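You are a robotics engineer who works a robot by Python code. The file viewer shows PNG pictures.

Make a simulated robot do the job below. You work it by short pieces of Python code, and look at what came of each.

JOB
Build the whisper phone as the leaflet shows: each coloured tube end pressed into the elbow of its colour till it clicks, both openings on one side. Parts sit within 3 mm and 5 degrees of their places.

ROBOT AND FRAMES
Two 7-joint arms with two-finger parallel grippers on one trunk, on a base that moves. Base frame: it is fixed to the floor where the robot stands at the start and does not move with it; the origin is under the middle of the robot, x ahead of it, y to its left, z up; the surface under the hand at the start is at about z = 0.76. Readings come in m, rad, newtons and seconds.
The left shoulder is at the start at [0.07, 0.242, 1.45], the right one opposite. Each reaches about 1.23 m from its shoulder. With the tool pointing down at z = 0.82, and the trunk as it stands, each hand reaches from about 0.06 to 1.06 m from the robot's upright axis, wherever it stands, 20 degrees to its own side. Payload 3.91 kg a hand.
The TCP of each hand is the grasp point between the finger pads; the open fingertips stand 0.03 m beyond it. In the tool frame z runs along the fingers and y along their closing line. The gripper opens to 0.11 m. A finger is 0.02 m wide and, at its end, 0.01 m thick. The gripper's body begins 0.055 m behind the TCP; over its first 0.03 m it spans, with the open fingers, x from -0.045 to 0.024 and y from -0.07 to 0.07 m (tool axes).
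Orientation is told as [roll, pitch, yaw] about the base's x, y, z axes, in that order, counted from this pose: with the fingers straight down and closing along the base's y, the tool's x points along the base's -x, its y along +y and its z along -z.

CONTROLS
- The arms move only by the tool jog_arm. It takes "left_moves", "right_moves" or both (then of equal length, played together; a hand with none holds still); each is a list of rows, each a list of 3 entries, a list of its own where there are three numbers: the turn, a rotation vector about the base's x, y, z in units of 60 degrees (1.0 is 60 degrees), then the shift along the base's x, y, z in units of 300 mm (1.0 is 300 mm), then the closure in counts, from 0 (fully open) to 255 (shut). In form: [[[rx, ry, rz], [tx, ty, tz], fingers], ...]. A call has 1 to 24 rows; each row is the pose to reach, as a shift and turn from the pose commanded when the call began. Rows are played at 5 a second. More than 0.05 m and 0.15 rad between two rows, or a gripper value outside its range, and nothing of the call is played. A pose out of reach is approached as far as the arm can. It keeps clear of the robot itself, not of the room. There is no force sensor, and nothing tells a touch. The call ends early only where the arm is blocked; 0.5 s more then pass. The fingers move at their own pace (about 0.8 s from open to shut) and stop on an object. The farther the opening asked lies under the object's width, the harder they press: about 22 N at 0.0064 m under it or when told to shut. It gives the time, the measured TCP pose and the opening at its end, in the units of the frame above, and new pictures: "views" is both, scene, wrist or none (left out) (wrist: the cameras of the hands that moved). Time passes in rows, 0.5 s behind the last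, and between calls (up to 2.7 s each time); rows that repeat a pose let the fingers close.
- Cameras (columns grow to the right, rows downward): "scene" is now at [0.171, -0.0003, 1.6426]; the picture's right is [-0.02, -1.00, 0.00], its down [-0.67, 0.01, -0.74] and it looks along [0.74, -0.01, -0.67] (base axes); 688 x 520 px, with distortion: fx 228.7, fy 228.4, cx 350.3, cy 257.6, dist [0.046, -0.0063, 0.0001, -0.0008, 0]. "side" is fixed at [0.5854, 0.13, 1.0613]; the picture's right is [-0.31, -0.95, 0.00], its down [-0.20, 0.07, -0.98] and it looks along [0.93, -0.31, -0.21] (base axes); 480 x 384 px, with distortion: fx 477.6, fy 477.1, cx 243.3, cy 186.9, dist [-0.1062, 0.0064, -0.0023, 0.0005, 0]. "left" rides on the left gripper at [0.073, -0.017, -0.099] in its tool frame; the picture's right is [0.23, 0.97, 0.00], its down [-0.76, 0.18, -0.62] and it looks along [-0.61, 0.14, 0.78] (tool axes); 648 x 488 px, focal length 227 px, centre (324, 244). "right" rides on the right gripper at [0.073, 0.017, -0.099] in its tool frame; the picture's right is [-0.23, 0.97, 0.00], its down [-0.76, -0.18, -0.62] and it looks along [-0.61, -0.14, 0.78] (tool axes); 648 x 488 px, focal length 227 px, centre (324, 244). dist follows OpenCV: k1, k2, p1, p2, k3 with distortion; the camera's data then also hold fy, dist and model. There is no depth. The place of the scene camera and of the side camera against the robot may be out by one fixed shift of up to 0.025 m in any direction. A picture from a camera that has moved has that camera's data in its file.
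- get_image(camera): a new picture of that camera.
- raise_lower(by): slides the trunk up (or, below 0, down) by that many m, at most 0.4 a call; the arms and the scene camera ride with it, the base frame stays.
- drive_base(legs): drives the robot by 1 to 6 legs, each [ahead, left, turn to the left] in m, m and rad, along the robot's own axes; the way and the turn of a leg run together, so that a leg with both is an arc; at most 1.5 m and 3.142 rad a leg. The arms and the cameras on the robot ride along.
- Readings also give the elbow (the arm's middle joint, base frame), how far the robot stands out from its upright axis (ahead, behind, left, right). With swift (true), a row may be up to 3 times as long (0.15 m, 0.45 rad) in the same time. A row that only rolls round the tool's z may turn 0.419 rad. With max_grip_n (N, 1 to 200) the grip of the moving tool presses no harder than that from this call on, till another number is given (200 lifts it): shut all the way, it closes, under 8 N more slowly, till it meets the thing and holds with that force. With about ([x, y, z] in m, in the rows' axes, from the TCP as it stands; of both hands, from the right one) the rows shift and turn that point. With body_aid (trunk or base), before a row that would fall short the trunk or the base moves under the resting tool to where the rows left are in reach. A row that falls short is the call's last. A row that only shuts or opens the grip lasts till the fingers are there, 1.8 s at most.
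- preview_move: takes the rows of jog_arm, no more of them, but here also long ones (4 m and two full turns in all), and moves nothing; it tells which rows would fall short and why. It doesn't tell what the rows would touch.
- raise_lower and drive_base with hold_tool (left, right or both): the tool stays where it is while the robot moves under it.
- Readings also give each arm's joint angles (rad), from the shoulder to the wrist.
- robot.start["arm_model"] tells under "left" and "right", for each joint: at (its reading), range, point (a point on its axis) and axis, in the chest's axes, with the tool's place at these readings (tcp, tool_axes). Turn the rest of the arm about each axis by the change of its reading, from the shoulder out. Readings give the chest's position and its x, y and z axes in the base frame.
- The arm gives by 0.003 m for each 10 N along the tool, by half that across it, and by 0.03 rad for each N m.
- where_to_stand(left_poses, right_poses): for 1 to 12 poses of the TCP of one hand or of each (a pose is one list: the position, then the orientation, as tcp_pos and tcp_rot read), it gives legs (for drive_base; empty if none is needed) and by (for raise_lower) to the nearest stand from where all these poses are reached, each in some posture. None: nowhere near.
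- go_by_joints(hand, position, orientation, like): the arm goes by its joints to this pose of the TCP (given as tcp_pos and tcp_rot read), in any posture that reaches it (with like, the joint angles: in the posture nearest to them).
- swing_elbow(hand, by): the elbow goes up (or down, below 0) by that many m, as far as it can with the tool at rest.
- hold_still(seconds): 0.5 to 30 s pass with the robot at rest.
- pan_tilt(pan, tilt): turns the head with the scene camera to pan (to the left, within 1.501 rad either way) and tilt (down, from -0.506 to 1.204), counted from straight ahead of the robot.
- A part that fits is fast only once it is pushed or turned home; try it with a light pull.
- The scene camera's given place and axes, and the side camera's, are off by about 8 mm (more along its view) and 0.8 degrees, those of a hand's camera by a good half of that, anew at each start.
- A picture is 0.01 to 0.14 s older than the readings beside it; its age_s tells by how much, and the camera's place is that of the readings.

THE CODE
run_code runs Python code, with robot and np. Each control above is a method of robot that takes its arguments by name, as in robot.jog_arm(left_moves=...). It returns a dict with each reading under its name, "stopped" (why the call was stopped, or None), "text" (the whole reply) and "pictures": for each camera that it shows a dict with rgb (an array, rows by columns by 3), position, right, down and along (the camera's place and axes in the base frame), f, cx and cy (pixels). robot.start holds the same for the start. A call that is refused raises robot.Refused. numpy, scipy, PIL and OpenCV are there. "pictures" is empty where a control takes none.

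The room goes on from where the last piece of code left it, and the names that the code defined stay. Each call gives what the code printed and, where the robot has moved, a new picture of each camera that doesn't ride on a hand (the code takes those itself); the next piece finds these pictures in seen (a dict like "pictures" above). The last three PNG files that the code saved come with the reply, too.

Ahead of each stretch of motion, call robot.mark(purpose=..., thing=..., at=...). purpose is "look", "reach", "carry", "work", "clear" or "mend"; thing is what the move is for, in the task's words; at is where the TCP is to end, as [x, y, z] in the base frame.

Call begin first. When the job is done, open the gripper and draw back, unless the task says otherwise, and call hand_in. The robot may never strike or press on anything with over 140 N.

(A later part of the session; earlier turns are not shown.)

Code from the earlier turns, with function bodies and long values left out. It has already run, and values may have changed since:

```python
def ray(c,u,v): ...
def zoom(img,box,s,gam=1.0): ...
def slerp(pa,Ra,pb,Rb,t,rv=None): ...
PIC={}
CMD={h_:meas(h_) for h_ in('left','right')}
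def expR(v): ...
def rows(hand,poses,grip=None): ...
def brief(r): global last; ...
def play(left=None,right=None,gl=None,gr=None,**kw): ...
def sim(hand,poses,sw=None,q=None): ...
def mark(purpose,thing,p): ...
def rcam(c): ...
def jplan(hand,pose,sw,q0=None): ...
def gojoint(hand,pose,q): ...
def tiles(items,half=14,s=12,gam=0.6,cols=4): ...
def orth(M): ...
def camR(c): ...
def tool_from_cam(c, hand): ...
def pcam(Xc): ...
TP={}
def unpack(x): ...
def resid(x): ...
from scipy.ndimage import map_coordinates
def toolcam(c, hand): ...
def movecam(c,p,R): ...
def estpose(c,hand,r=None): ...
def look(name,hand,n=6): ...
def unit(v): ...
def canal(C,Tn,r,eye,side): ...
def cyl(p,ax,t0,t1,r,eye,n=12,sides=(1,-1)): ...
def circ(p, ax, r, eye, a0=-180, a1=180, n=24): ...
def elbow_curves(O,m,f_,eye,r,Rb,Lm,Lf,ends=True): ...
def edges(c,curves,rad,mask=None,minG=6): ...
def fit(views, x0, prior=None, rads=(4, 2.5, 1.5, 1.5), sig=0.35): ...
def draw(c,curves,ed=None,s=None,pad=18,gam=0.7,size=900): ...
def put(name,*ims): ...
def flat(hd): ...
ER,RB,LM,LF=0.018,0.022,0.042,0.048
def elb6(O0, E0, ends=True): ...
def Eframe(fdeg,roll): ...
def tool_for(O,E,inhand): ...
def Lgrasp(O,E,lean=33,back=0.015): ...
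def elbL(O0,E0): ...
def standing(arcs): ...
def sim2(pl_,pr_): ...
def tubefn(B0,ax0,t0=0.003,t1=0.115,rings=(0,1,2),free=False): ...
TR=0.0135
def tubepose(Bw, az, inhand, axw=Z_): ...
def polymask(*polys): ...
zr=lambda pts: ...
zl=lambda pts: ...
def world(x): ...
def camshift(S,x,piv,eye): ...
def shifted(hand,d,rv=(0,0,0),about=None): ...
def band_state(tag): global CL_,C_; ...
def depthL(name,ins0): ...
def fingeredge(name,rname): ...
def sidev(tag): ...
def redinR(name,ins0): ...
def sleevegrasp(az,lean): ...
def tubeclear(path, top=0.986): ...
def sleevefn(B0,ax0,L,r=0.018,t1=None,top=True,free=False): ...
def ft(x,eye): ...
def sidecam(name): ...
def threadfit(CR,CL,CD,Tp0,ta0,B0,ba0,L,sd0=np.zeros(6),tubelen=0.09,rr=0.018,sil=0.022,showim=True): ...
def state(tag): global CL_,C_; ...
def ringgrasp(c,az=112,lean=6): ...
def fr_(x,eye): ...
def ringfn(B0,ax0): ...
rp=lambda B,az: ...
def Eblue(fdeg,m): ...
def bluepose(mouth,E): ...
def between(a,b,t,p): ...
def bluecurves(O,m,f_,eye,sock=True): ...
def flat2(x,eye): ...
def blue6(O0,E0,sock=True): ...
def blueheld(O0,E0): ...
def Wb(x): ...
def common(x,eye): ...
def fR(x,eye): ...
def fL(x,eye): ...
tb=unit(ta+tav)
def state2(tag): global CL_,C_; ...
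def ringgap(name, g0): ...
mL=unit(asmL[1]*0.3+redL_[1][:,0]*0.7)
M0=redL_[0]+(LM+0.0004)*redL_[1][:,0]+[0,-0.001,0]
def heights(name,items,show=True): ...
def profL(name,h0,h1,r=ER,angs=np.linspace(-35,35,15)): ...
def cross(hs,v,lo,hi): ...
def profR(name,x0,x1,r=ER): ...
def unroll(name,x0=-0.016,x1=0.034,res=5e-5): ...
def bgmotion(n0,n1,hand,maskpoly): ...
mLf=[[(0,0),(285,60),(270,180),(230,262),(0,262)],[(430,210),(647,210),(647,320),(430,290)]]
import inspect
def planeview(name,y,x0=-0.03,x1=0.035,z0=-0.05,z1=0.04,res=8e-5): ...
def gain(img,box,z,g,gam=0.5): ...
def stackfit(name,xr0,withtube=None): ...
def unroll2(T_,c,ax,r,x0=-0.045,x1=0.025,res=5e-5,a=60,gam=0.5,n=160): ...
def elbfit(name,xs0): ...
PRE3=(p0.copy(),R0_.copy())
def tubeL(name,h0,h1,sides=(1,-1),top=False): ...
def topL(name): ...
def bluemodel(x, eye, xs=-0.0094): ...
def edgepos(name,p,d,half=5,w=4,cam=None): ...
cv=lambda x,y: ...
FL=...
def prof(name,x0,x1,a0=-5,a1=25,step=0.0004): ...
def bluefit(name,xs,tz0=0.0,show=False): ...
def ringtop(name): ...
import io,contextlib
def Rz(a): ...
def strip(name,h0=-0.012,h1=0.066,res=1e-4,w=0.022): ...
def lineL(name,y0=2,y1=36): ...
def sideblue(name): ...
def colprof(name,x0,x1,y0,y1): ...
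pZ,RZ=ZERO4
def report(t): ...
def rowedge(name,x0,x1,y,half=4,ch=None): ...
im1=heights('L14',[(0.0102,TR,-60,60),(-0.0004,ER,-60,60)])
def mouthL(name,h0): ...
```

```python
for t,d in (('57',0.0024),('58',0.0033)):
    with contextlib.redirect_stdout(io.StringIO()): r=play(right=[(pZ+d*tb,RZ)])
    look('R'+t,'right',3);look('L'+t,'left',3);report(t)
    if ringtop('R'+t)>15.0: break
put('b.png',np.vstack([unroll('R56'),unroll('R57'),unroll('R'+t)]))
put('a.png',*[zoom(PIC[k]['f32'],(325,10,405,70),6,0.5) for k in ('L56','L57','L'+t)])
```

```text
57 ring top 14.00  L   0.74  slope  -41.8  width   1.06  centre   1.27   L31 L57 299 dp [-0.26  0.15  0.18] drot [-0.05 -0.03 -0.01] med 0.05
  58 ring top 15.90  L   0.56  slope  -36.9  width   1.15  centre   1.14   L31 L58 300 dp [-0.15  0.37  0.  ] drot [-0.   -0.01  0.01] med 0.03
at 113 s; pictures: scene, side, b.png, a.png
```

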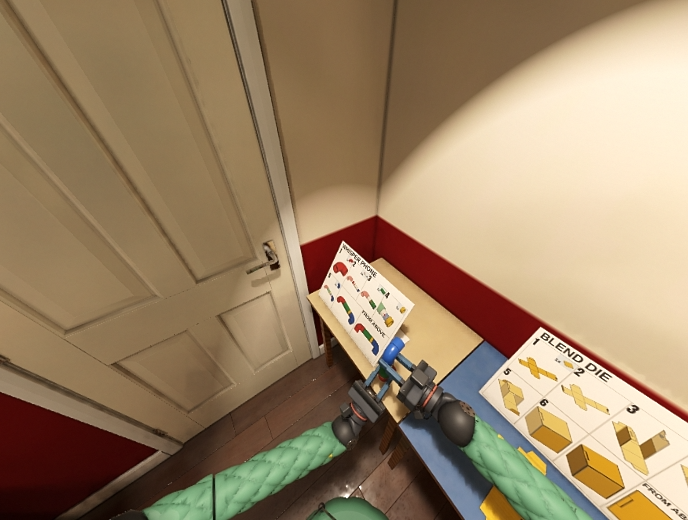

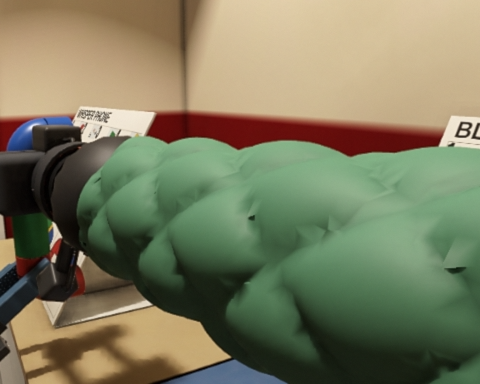

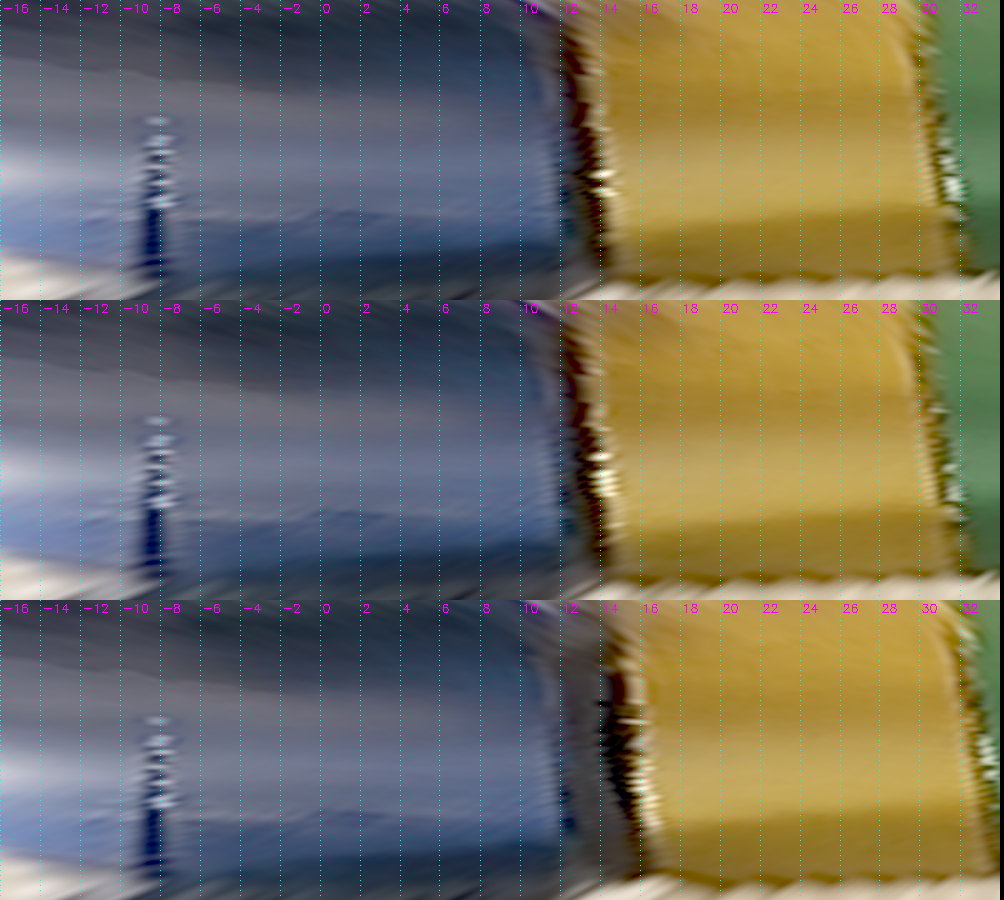

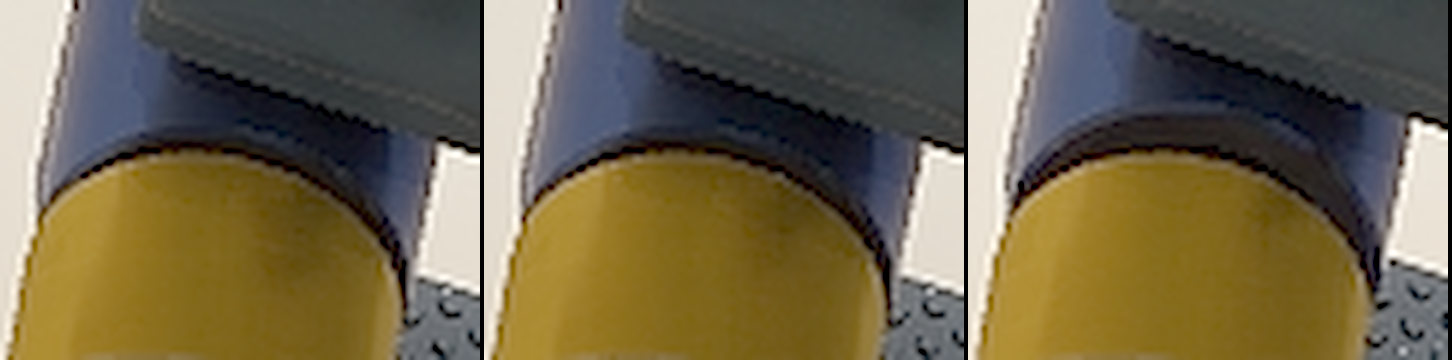

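```python
T_=toolcam(PIC['R51'],'right')
def fnT(x,eye):
    ax=unit(np.array([1.,x[3],-0.008]));c=np.array([x[0],x[1],0.0177+x[2]])
    return circ(c,ax,TR,eye,-60,60,16)+cyl(c,ax,0.004,0.012,TR-0.0001,eye,10)
xT,ED=fit([(T_,fnT,None)],[0.0128,-0.0005,-0.0017,-0.035],prior=[.003,.002,.0003,.005],rads=(2.5,1.5,1.2))
im=draw(T_,fnT(xT,T_['position']),ED[0],s=9,pad=14,gam=0.5)
put('d.png',im)
ims=[]
ax=unit(np.array([1.,-0.035,-0.008]));c0=np.array([0,0.0003,0.0177-0.0017])
ims.append(unroll2(T_,c0,ax,TR,-0.012,0.048));ims.append(unroll2(T_,c0,ax,ER,-0.012,0.048))
for nm in ('R45','R53','R57'): ims.append(unroll2(toolcam(PIC[nm],'right'),c0,ax,ER,-0.012,0.048))
put('e.png',np.vstack(ims))
x,_=stackfit('R53',0.0305);x,_=stackfit('R57',0.031);x,_=stackfit('R51',0.047)
```

```text
fit n 40 rms px 0.37 x(mm) [ 13.46  -0.2   -1.43 -33.42] sd [0.18 0.08 0.27 4.81]
fit n 61 rms px 0.27 x(mm) [ 30.67  -0.89  -1.78 -29.05 -14.15] sd [0.1  0.07 0.25 2.04 6.86]
fit n 60 rms px 0.18 x(mm) [ 30.73  -0.61  -0.71 -34.86  -9.78] sd [0.09 0.07 0.24 2.   6.63]
fit n 58 rms px 0.28 x(mm) [ 46.05  -0.9   -0.8  -34.75  -8.66] sd [0.09 0.07 0.24 2.25 6.9 ]
at 113 s; pictures: d.png, e.png
```

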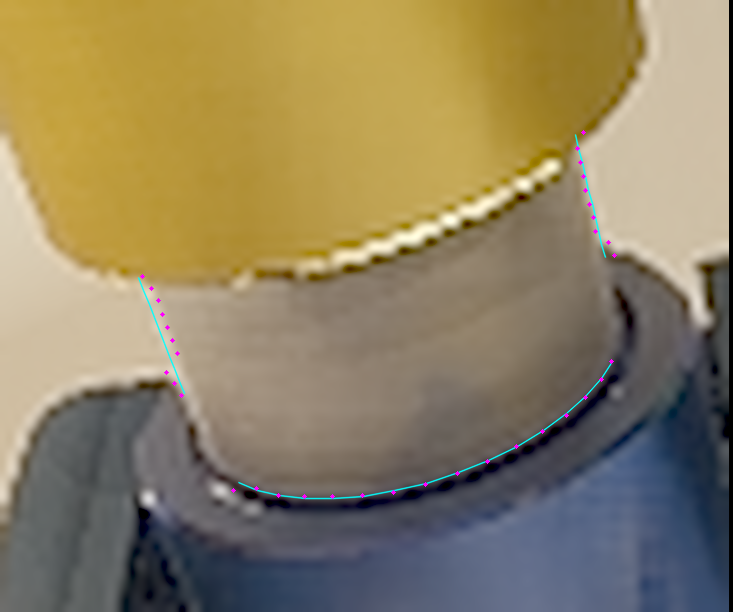

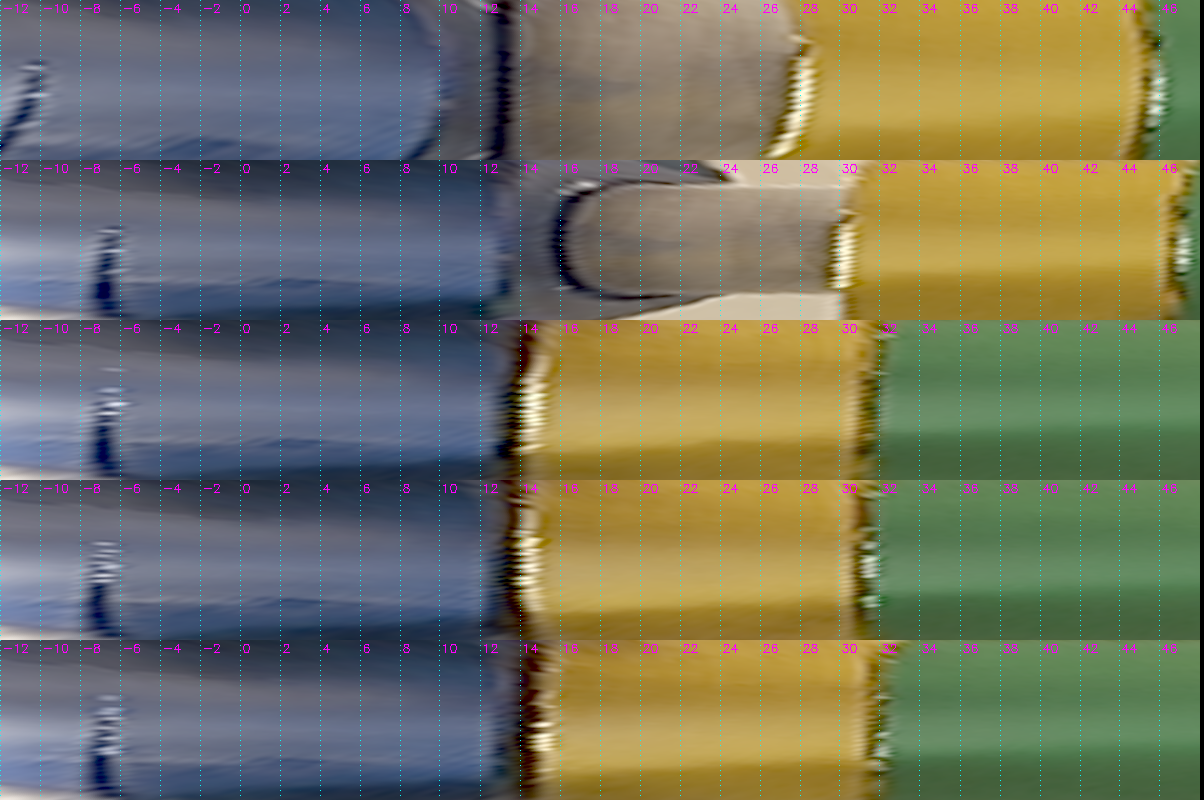

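```python
p0,R0_=CMD['right'];GRASP5=(p0.copy(),R0_.copy())
Rsq=PRE3[1].copy()
axp=p0+R0_@np.array([-0.007,0.0003,0.0162])          # tube axis at the blue seam
pB=axp+0.0385*tb-Rsq@np.array([0.0105,0.0015,0.0162])  # bar's underside touches the crest
print(np.round(axp,4),np.round(pB,4),np.round(pB-p0,4))
Rm=slerp(p0,R0_,p0,Rsq,0.5)[1]
pU=pB+0.008*tb
path=[(p0-0.0005*tb,R0_)]*3+[(p0+0.2*(pU-p0),R0_),(p0+0.62*(pU-p0),Rm),(p0+0.92*(pU-p0),Rsq),(pU,Rsq),(pU,Rsq),(pU,Rsq)]
g=[0,0,0,0,0,0,0,255,255]
sim('right',path)
print(robot.preview_move(right_moves=rows('right',path,g))['text'][:400])
```

```text
[ 1.113  -0.0573  0.9883] [ 1.0971 -0.0615  1.0372] [-0.0001 -0.0013  0.056 ]
sim 9 rows; clr 0.108 table margin 0.2 arm-arm 0.081 sw 55 [-0.33  0.79 -0.47  2.32 -0.54 -0.02  1.  ]
every row is in reach
at 113 s; pictures: scene, side
```

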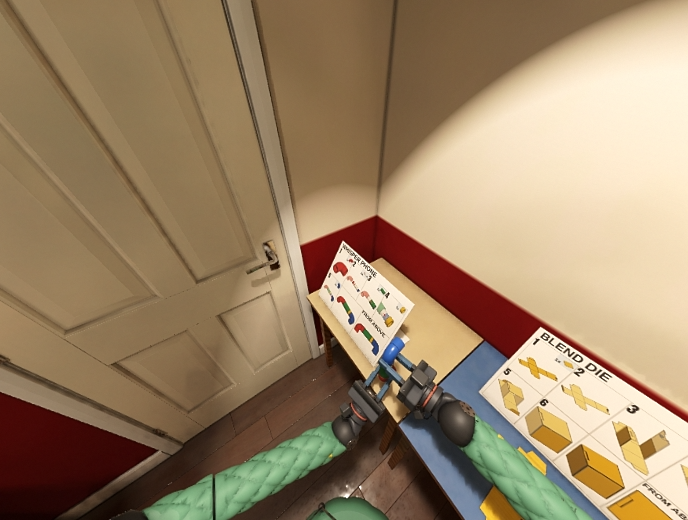

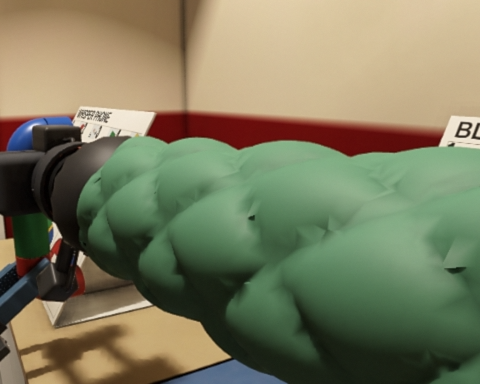

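```python
mark('mend','blue elbow: press home from above',pU)
r=play(right=path,gr=g)
state2('59')
bgmotion('L31','L59','left',mLf)
```

```text
t 116.2 stopped: None stand [ 0.782  0.312 -0.598  1.45 ]
  left [ 1.112  -0.045   0.8602] err [-0.7 -1.8 -0. ] [0.16 0.01 0.14] w 0.0353 q [ 0.129  0.394 -1.194  1.576 -2.532 -0.93  -0.393] sw 34 clr 0.025 table
  right [ 1.096  -0.0614  1.0457] err [-1.   0.1  0.5] [ 0.16 -0.08 -0.14] w 0.0 q [-0.342  0.785 -0.463  2.325 -0.527 -0.017  0.983] sw 55 clr 0.154 leaf
["right joints allow a turn about the tool's z of: [4.014, -5.061]"]
L31 L59 300 dp [-0.   -0.   -0.08] drot [ 0.01 -0.01 -0.01] med 0.03
at 116 s; pictures: scene, side, o.png
```

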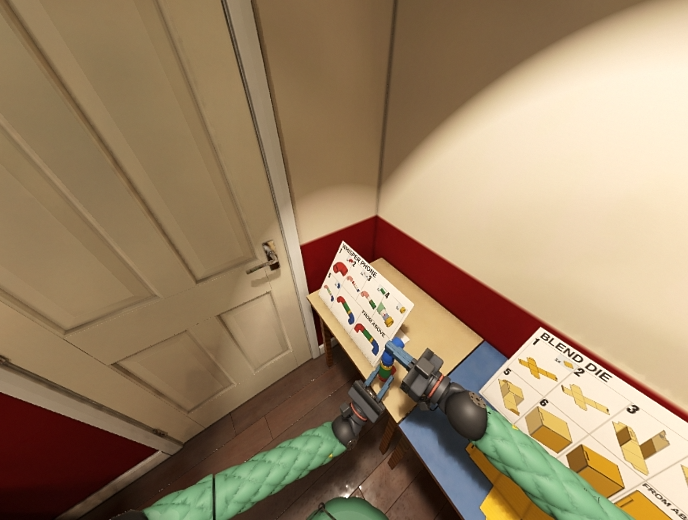

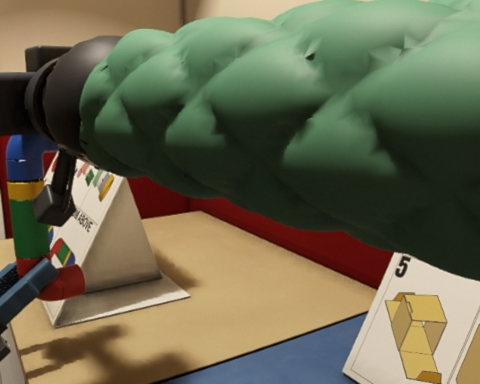

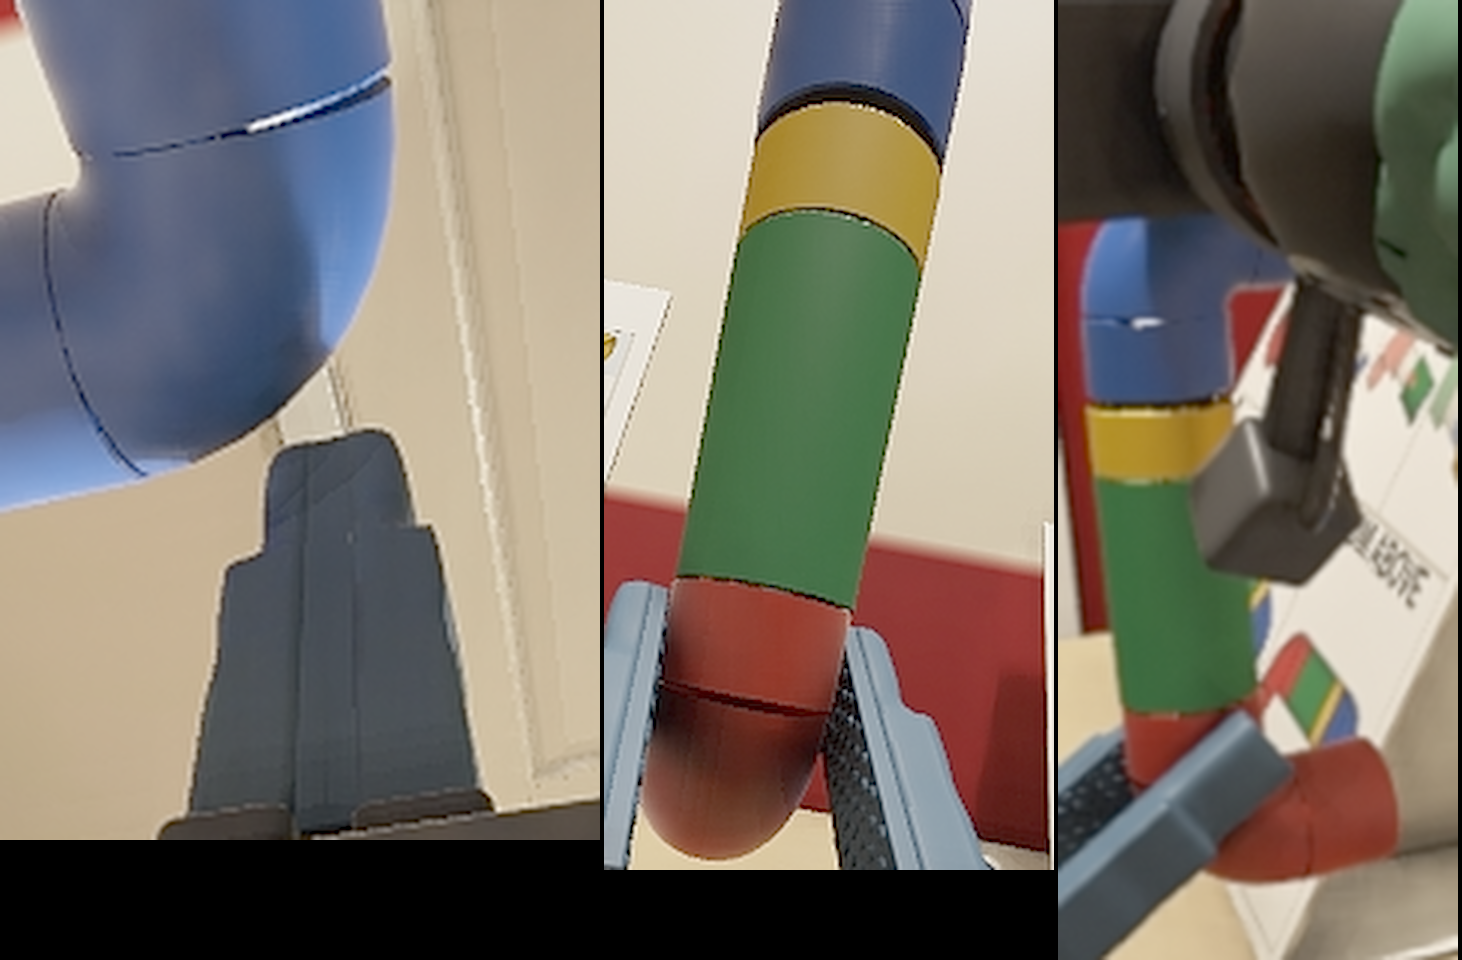

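```python
print(list(PIC.keys()))
put('a.png',zoom(PIC['R59']['f32'],(0,0,648,488),1.5,0.7),zoom(PIC['L59']['f32'],(0,0,648,488),1.5,0.7))
print(FL.keys())
```

```text
['S0', 'S1', 'L1', 'R1', 'S2', 'L2', 'R2', 'D2', 'R3', 'D3', 'R4', 'R5', 'R6', 'R7', 'D7', 'R8', 'L8', 'D8', 'R9', 'L9', 'L10', 'R11', 'L11', 'D11', 'R12', 'R13', 'L13', 'D13', 'R14', 'L14', 'D14', 'R15', 'L15', 'D15', 'R16', 'L16', 'D16', 'R17', 'L17', 'D17', 'R18', 'L18', 'D18', 'R19', 'L19', 'D19', 'R20', 'L20', 'D20', 'R21', 'L21', 'D21', 'R22', 'L22', 'D22', 'R23', 'L23', 'D23', 'R24', 'R25', 'L25', 'D25', 'R26', 'L26', 'D26', 'R27', 'L27', 'D27', 'R28', 'L28', 'D28', 'R29', 'R30', 'R31', 'L31', 'D31', 'R32', 'L32', 'D32', 'R33', 'L33', 'D33', 'R34', 'L34', 'D34', 'R35', 'L35', 'D35', 'R36', 'L36', 'D36', 'R37', 'L37', 'D37', 'R38', 'L38', 'D38', 'R39', 'L39', 'D39', 'R40', 'L40', 'D40', 'R41', 'L41', 'D41', 'R42', 'L42', 'D42', 'R43', 'L43', 'D43', 'R44', 'L44', 'D44', 'R45', 'L45', 'D45', 'R46', 'L46', 'D46', 'R47', 'L47', 'D47', 'R48a', 'L48a', 'R48b', 'L48b', 'R48c', 'L48c', 'R48d', 'L48d', 'R48e', 'L48e', 'R48f', 'L48f', 'R49', 'L49', 'D49', 'R50', 'L50', 'D50', 'R51', 'L51', 'D51', 'R52', 'L52', 'R53', 'L53', 'R54', 'L54', 'R55', 'L55', 'R56', 'L56', 'D56', 'R57', 'L57', 'R58', 'L58', 'R59', 'L59', 'D59']
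dict_keys(['red bottom', 'red mouth', 'seam', 'sleeve top', 'ring top', 'sleeve L', 'sleeve R', 'ring L', 'blue L', 'blue R'])
at 116 s; pictures: a.png
```

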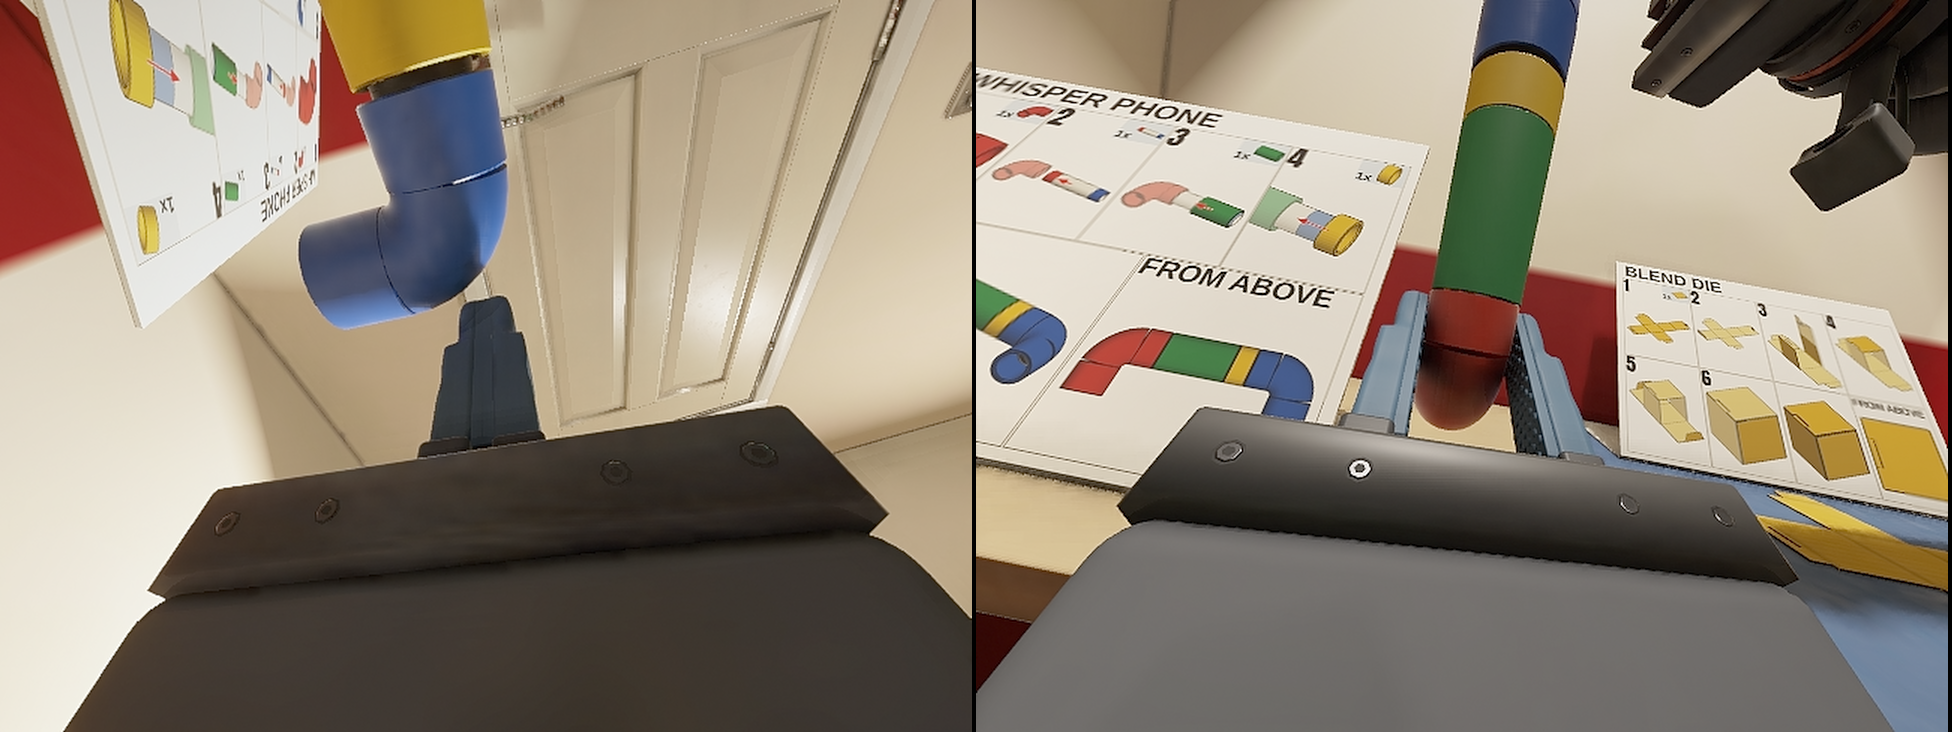

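```python
def feats(tags):
    print('    '+' '.join('%10s'%k for k in FL))
    for t in tags: print('%4s'%t+' '.join('%10.2f'%edgepos('L'+t,*v) for v in FL.values()))
feats(['31','54','55','56','57','58','59'])
for t in ['56','57','58','59']:
    s=lineL('L'+t);rr=edgepos('L'+t,cv(947,128),(1,0.19),3,3);print(t,np.round([s[0],s[1]*1e3,rr-s[0],(rr+s[0])/2],2))
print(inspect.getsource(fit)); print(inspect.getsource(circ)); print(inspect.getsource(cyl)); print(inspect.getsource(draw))
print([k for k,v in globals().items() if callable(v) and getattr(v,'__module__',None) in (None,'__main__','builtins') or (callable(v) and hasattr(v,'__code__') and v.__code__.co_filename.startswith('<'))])
```

```text
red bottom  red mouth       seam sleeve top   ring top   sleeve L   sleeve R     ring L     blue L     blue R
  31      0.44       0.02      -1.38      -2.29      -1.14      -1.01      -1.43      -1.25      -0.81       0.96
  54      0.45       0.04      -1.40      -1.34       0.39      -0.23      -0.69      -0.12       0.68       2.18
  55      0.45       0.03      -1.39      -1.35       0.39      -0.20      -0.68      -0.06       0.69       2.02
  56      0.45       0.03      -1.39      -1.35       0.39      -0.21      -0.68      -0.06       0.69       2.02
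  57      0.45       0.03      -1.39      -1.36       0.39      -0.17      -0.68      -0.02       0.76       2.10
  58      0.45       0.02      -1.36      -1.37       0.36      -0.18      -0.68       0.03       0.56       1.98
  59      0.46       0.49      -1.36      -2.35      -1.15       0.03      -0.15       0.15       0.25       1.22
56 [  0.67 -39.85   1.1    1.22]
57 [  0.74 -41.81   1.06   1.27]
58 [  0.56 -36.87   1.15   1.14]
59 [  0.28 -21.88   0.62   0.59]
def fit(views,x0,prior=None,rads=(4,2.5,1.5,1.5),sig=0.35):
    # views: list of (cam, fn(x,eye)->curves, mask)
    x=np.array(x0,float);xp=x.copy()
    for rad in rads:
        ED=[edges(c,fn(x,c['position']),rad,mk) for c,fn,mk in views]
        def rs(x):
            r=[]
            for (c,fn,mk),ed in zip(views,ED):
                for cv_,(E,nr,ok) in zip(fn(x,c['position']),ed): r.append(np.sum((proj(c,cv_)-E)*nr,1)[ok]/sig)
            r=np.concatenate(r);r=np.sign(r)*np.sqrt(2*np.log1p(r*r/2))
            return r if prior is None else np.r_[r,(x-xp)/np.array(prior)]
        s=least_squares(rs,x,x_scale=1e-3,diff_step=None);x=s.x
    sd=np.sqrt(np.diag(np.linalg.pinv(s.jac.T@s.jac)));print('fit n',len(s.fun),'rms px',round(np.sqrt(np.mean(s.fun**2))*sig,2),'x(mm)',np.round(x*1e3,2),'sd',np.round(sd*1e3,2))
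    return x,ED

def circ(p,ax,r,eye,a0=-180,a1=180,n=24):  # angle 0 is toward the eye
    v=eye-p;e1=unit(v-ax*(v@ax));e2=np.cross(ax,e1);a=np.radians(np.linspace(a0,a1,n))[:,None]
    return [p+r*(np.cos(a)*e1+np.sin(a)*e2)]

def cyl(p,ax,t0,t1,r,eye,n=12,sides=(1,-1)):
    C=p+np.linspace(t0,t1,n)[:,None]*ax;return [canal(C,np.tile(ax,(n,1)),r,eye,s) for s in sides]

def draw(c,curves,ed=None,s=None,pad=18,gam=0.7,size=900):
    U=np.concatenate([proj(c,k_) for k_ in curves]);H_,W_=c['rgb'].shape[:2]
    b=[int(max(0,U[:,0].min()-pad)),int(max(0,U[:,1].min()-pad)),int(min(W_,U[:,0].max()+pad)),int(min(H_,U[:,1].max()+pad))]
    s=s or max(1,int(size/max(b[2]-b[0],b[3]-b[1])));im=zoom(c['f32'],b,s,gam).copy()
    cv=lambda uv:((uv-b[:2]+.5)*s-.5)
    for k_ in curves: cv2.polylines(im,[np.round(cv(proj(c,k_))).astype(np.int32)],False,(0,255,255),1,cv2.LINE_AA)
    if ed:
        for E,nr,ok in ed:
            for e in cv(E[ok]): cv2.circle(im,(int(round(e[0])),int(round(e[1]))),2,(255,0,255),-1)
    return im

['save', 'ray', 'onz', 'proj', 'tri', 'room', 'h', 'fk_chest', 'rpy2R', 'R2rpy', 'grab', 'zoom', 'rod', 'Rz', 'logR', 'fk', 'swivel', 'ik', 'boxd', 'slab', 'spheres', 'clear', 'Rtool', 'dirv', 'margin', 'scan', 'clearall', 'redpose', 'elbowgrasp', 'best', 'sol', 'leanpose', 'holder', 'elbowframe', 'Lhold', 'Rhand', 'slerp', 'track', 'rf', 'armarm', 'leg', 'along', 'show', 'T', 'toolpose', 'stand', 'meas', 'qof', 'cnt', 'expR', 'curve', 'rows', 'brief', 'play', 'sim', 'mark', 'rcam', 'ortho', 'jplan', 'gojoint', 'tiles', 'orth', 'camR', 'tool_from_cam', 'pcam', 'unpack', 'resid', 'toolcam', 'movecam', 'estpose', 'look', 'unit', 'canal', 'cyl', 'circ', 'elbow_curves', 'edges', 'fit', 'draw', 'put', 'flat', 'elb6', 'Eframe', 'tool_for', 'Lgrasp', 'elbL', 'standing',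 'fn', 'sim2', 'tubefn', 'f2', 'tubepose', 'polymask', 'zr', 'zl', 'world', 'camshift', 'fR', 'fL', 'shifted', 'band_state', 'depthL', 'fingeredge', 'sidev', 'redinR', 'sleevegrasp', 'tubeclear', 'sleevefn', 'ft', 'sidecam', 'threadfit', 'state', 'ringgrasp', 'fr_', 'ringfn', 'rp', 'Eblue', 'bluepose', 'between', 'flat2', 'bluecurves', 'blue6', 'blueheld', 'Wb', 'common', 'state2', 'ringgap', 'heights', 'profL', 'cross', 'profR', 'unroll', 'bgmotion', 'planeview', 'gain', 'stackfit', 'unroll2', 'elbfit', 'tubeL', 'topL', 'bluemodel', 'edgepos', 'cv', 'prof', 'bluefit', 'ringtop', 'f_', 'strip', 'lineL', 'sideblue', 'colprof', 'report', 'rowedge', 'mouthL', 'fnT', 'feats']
at 116 s; pictures: none, as the robot has not moved
```

```python
T_=toolcam(PIC['R59'],'right')
def bfn(x,eye):
    Q=expR([x[3],x[4],x[5]]);m=Q@np.array([1.,0,0]);f=Q@np.array([0,-1.,0])
    O=np.array([0.034+x[0],0.001+x[1],0.0165+x[2]])
    return elbow_curves(O,m,f,eye,ER,0.022,LM,LF,ends=True)+circ(O+0.0215*m,m,ER,eye,-50,60,10)+circ(O+0.0222*f,f,ER,eye,-50,60,10)
x,ED=fit([(T_,bfn,None)],[0,0,0,0,0,0],prior=[.004,.003,.003,.05,.02,.03],rads=(5,3,2,1.5,1.2))
xb59=x
put('a.png',draw(T_,bfn(x,T_['position']),ED[0],s=6,pad=25,gam=0.5))
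O=np.array([0.034+x[0],0.001+x[1],0.0165+x[2]]);print('O tool',O*1e3)
for y in (-0.007,-0.009,-0.010,-0.011,-0.012):
    dy=(y-(O[1]-0.022));print(y,'surface x',1e3*(O[0]+0.022-np.sqrt(0.04**2-dy**2)),'slope',np.degrees(np.arcsin(dy/0.04)))
print('O room',TP['R59'][0]+TP['R59'][1]@O)
```

```text
fit n 103 rms px 0.35 x(mm) [  2.23  -0.88   1.1   31.32 -13.83   2.5 ] sd [0.05 0.05 0.12 4.22 3.76 1.21]
O tool [36.22770722  0.12008515 17.60071329]
-0.007 surface x 21.09836391560003 slope 21.83888405161286
-0.009 surface x 20.358091515268594 slope 18.783790782745704
-0.01 surface x 20.032581571197188 slope 17.277377221802144
-0.011 surface x 19.735793094673866 slope 15.78318648357266
-0.012 surface x 19.46706632314453 slope 14.299932508793296
O room [ 1.11440842 -0.05820247  1.00950783]
at 116 s; pictures: a.png
```

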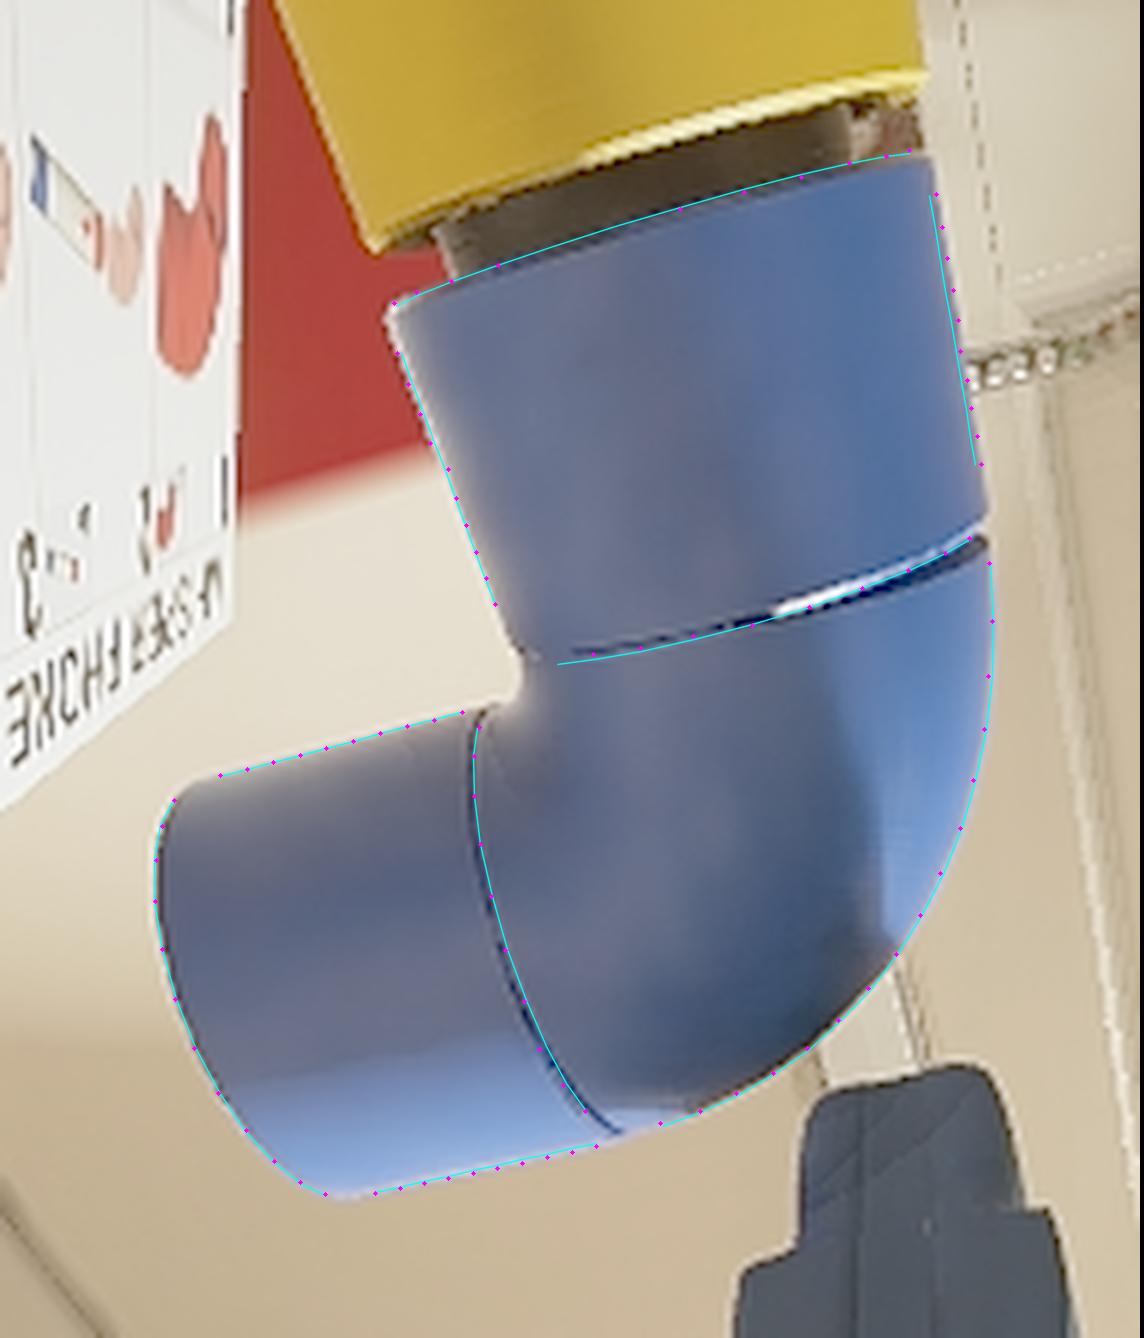

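```python
def onx(c,u,v,x0):
    r=ray(c,u,v);o=c['position'];return o+(x0-o[0])/r[0]*r
# points picked in o.png panel 1 (box 240,90, scale 4)
for nm,(U,V) in dict(tipL=(272,452),tipR=(392,432),stepLin=(262,555),stepLout=(228,570),stepRin=(413,524),stepRout=(433,526),baseL=(190,818),baseR=(477,790)).items():
    u,v=240+(U+.5)/4-.5,90+(V+.5)/4-.5
    print(nm,np.round(onx(T_,u,v,0.010)*1e3,1),np.round(onx(T_,u,v,0.008)*1e3,1))
```

```text
tipL [10.  -9.  28.6] [ 8.  -9.8 32.5]
tipR [10.   9.7 26.9] [ 8.   9.5 30.7]
stepLin [10.  -8.7  0.8] [ 8.  -9.5  3.8]
stepLout [ 10.  -13.2  -1.2] [  8.  -14.1   1.8]
stepRin [10.  11.2  1.1] [ 8.  11.1  4.2]
stepRout [10.  13.7 -0.2] [ 8.  13.6  2.8]
baseL [ 10.  -13.  -41.3] [  8.  -13.9 -39.6]
baseR [ 10.   14.  -43.1] [  8.   14.  -41.5]
at 116 s; pictures: none, as the robot has not moved
```

```python
pC=pU-0.010*tb   # first contact
def down(ds): return [(pC-d*1e-3*tb,Rsq) for d in ds]
mark('work','blue elbow: press both joints home till they click',pC-0.014*tb)
r=play(right=down([-5,0,3.5,7,10.5,14]))
state2('60')
bgmotion('L31','L60','left',mLf);feats(['31','59','60'])
print(np.round(TP['R60'][0]-CMD['right'][0],5)*1e3)
```

```text
t 117.7 stopped: None stand [ 0.782  0.313 -0.598  1.45 ]
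  left [ 1.1125 -0.0429  0.8557] err [-0.2  0.3 -4.5] [ 0.64  0.23 -0.07] w 0.0353 q [ 0.126  0.396 -1.194  1.574 -2.529 -0.927 -0.391] sw 34 clr 0.024 table
  right [ 1.0968 -0.0606  1.0266] err [-0.4  0.9  5.4] [-0.08 -0.73  0.15] w 0.0 q [-0.363  0.747 -0.445  2.286 -0.539  0.033  0.958] sw 53 clr 0.148 leaf
["right joints allow a turn about the tool's z of: [5.411, -4.887]"]
L31 L60 300 dp [-0.18  1.67 -4.1 ] drot [ 0.55  0.3  -0.02] med 0.05
    red bottom  red mouth       seam sleeve top   ring top   sleeve L   sleeve R     ring L     blue L     blue R
  31      0.44       0.02      -1.38      -2.29      -1.14      -1.01      -1.43      -1.25      -0.81       0.96
  59      0.46       0.49      -1.36      -2.35      -1.15       0.03      -0.15       0.15       0.25       1.22
  60      0.45       0.19      -1.41      -2.34      -0.63      -0.17      -0.44      -0.34      -0.69       0.24
[-0.61  1.43  5.1 ]
at 118 s; pictures: scene, side, o.png
```

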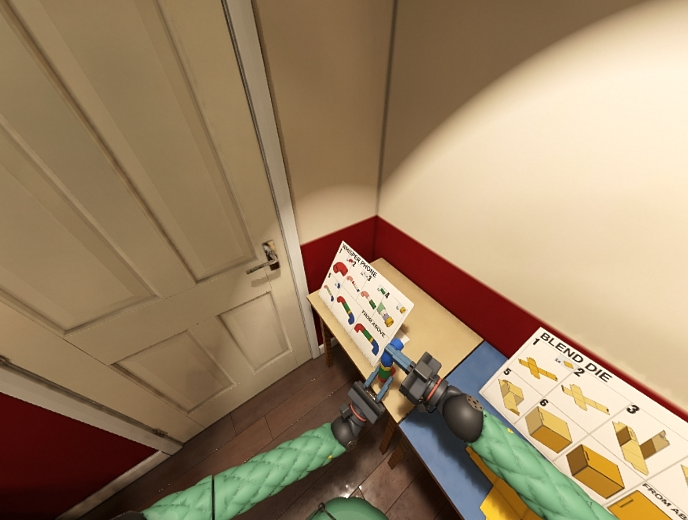

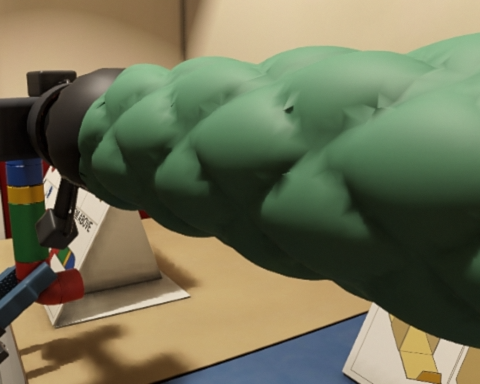

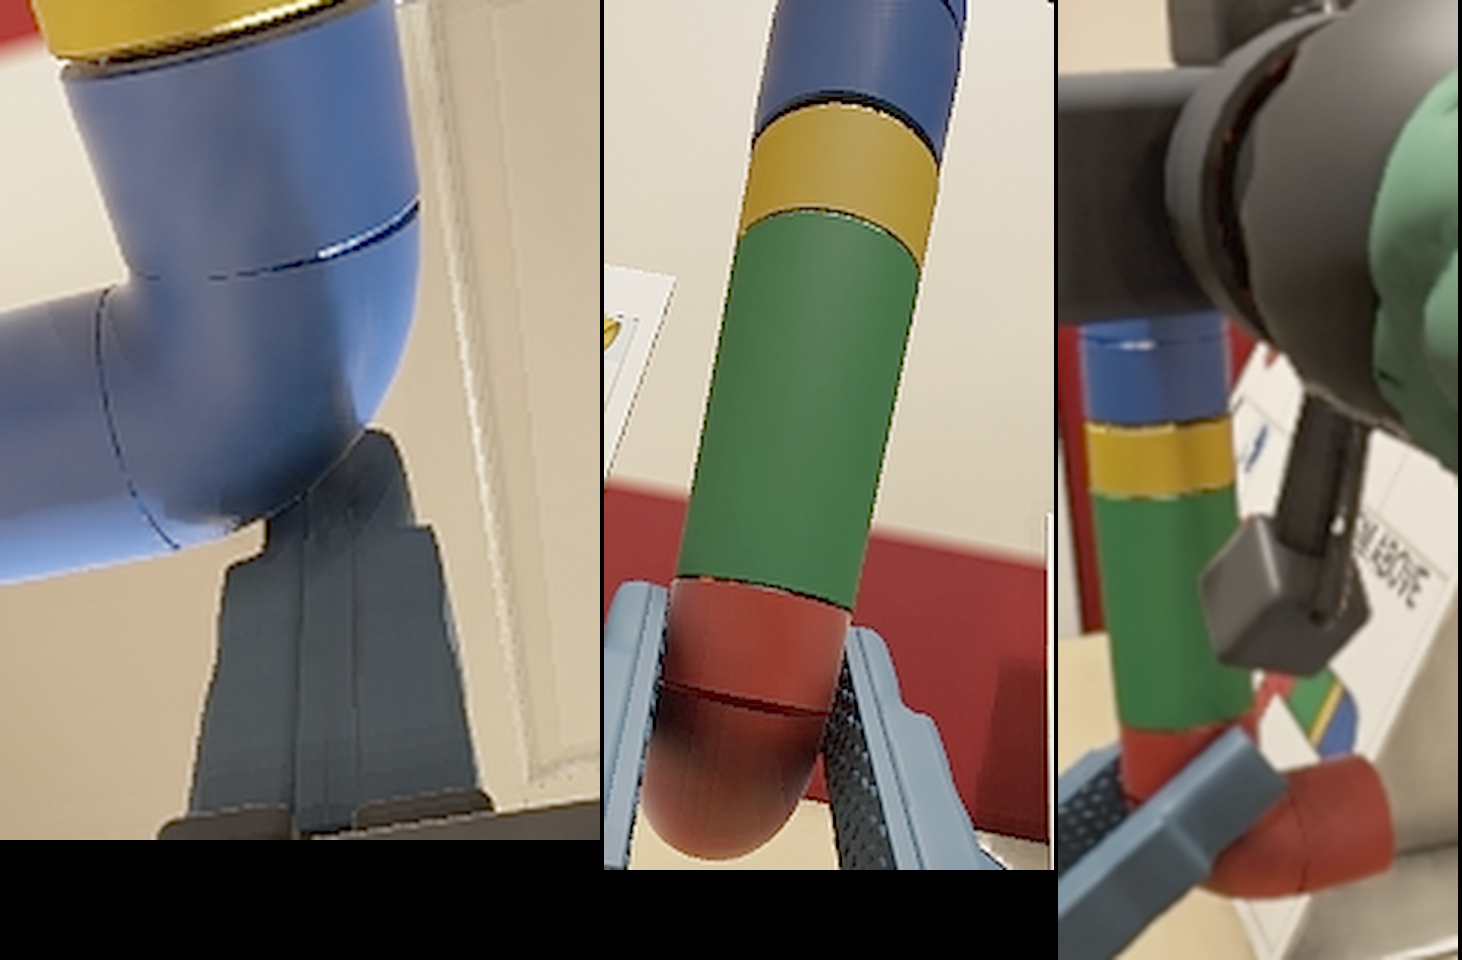

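```python
def colL(t,x=361,y0=18,y1=42):
    im=PIC['L'+t]['f32'];ys=np.arange(y0,y1,1.)
    return np.array([[map_coordinates(im[...,k],[np.full(7,y),x+np.arange(-3,4)-0.17*(y-30)],order=1).mean() for k in range(3)] for y in ys])
for t in ['59','60']:
    print(t,np.round(colL(t)[:,2]).astype(int))
def gapR(t,O0):
    T_=toolcam(PIC['R'+t],'right')
    def fn(x,eye):
        Q=expR([x[3],x[4],x[5]]);m=Q@np.array([1.,0,0]);f=Q@np.array([0,-1.,0])
        O=np.array(O0)+x[:3]
        return elbow_curves(O,m,f,eye,ER,0.022,LM,LF,ends=True)+circ(O+0.0215*m,m,ER,eye,-50,60,10)+circ(O+0.0222*f,f,ER,eye,-50,60,10)
    x,ED=fit([(T_,fn,None)],[0,0,0,0.03,-0.014,0],prior=[.004,.003,.003,.05,.02,.03],rads=(4,3,2,1.5,1.2))
    return x,T_,draw(T_,fn(x,T_['position']),ED[0],s=5,pad=25,gam=0.5)
x,T_,im=gapR('60',[0.0245,0.0,0.0176]);put('a.png',im,zoom(PIC['R60']['f32'],(235,60,350,120),8,0.5))
```

```text
59 [74 73 73 73 73 73 73 73 74 52 20 12  4  3  1  0 37 66 35 34 34 34 34 34]
60 [ 76  75  75  75  75  75  75  74  75  75  74  77  34  15   4   0  13 104
  32  34  35  35  35  35]
fit n 102 rms px 0.32 x(mm) [ -0.57   1.25  -0.09  19.12 -19.02   8.6 ] sd [0.07 0.06 0.13 4.22 3.73 1.29]
at 118 s; pictures: a.png
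```

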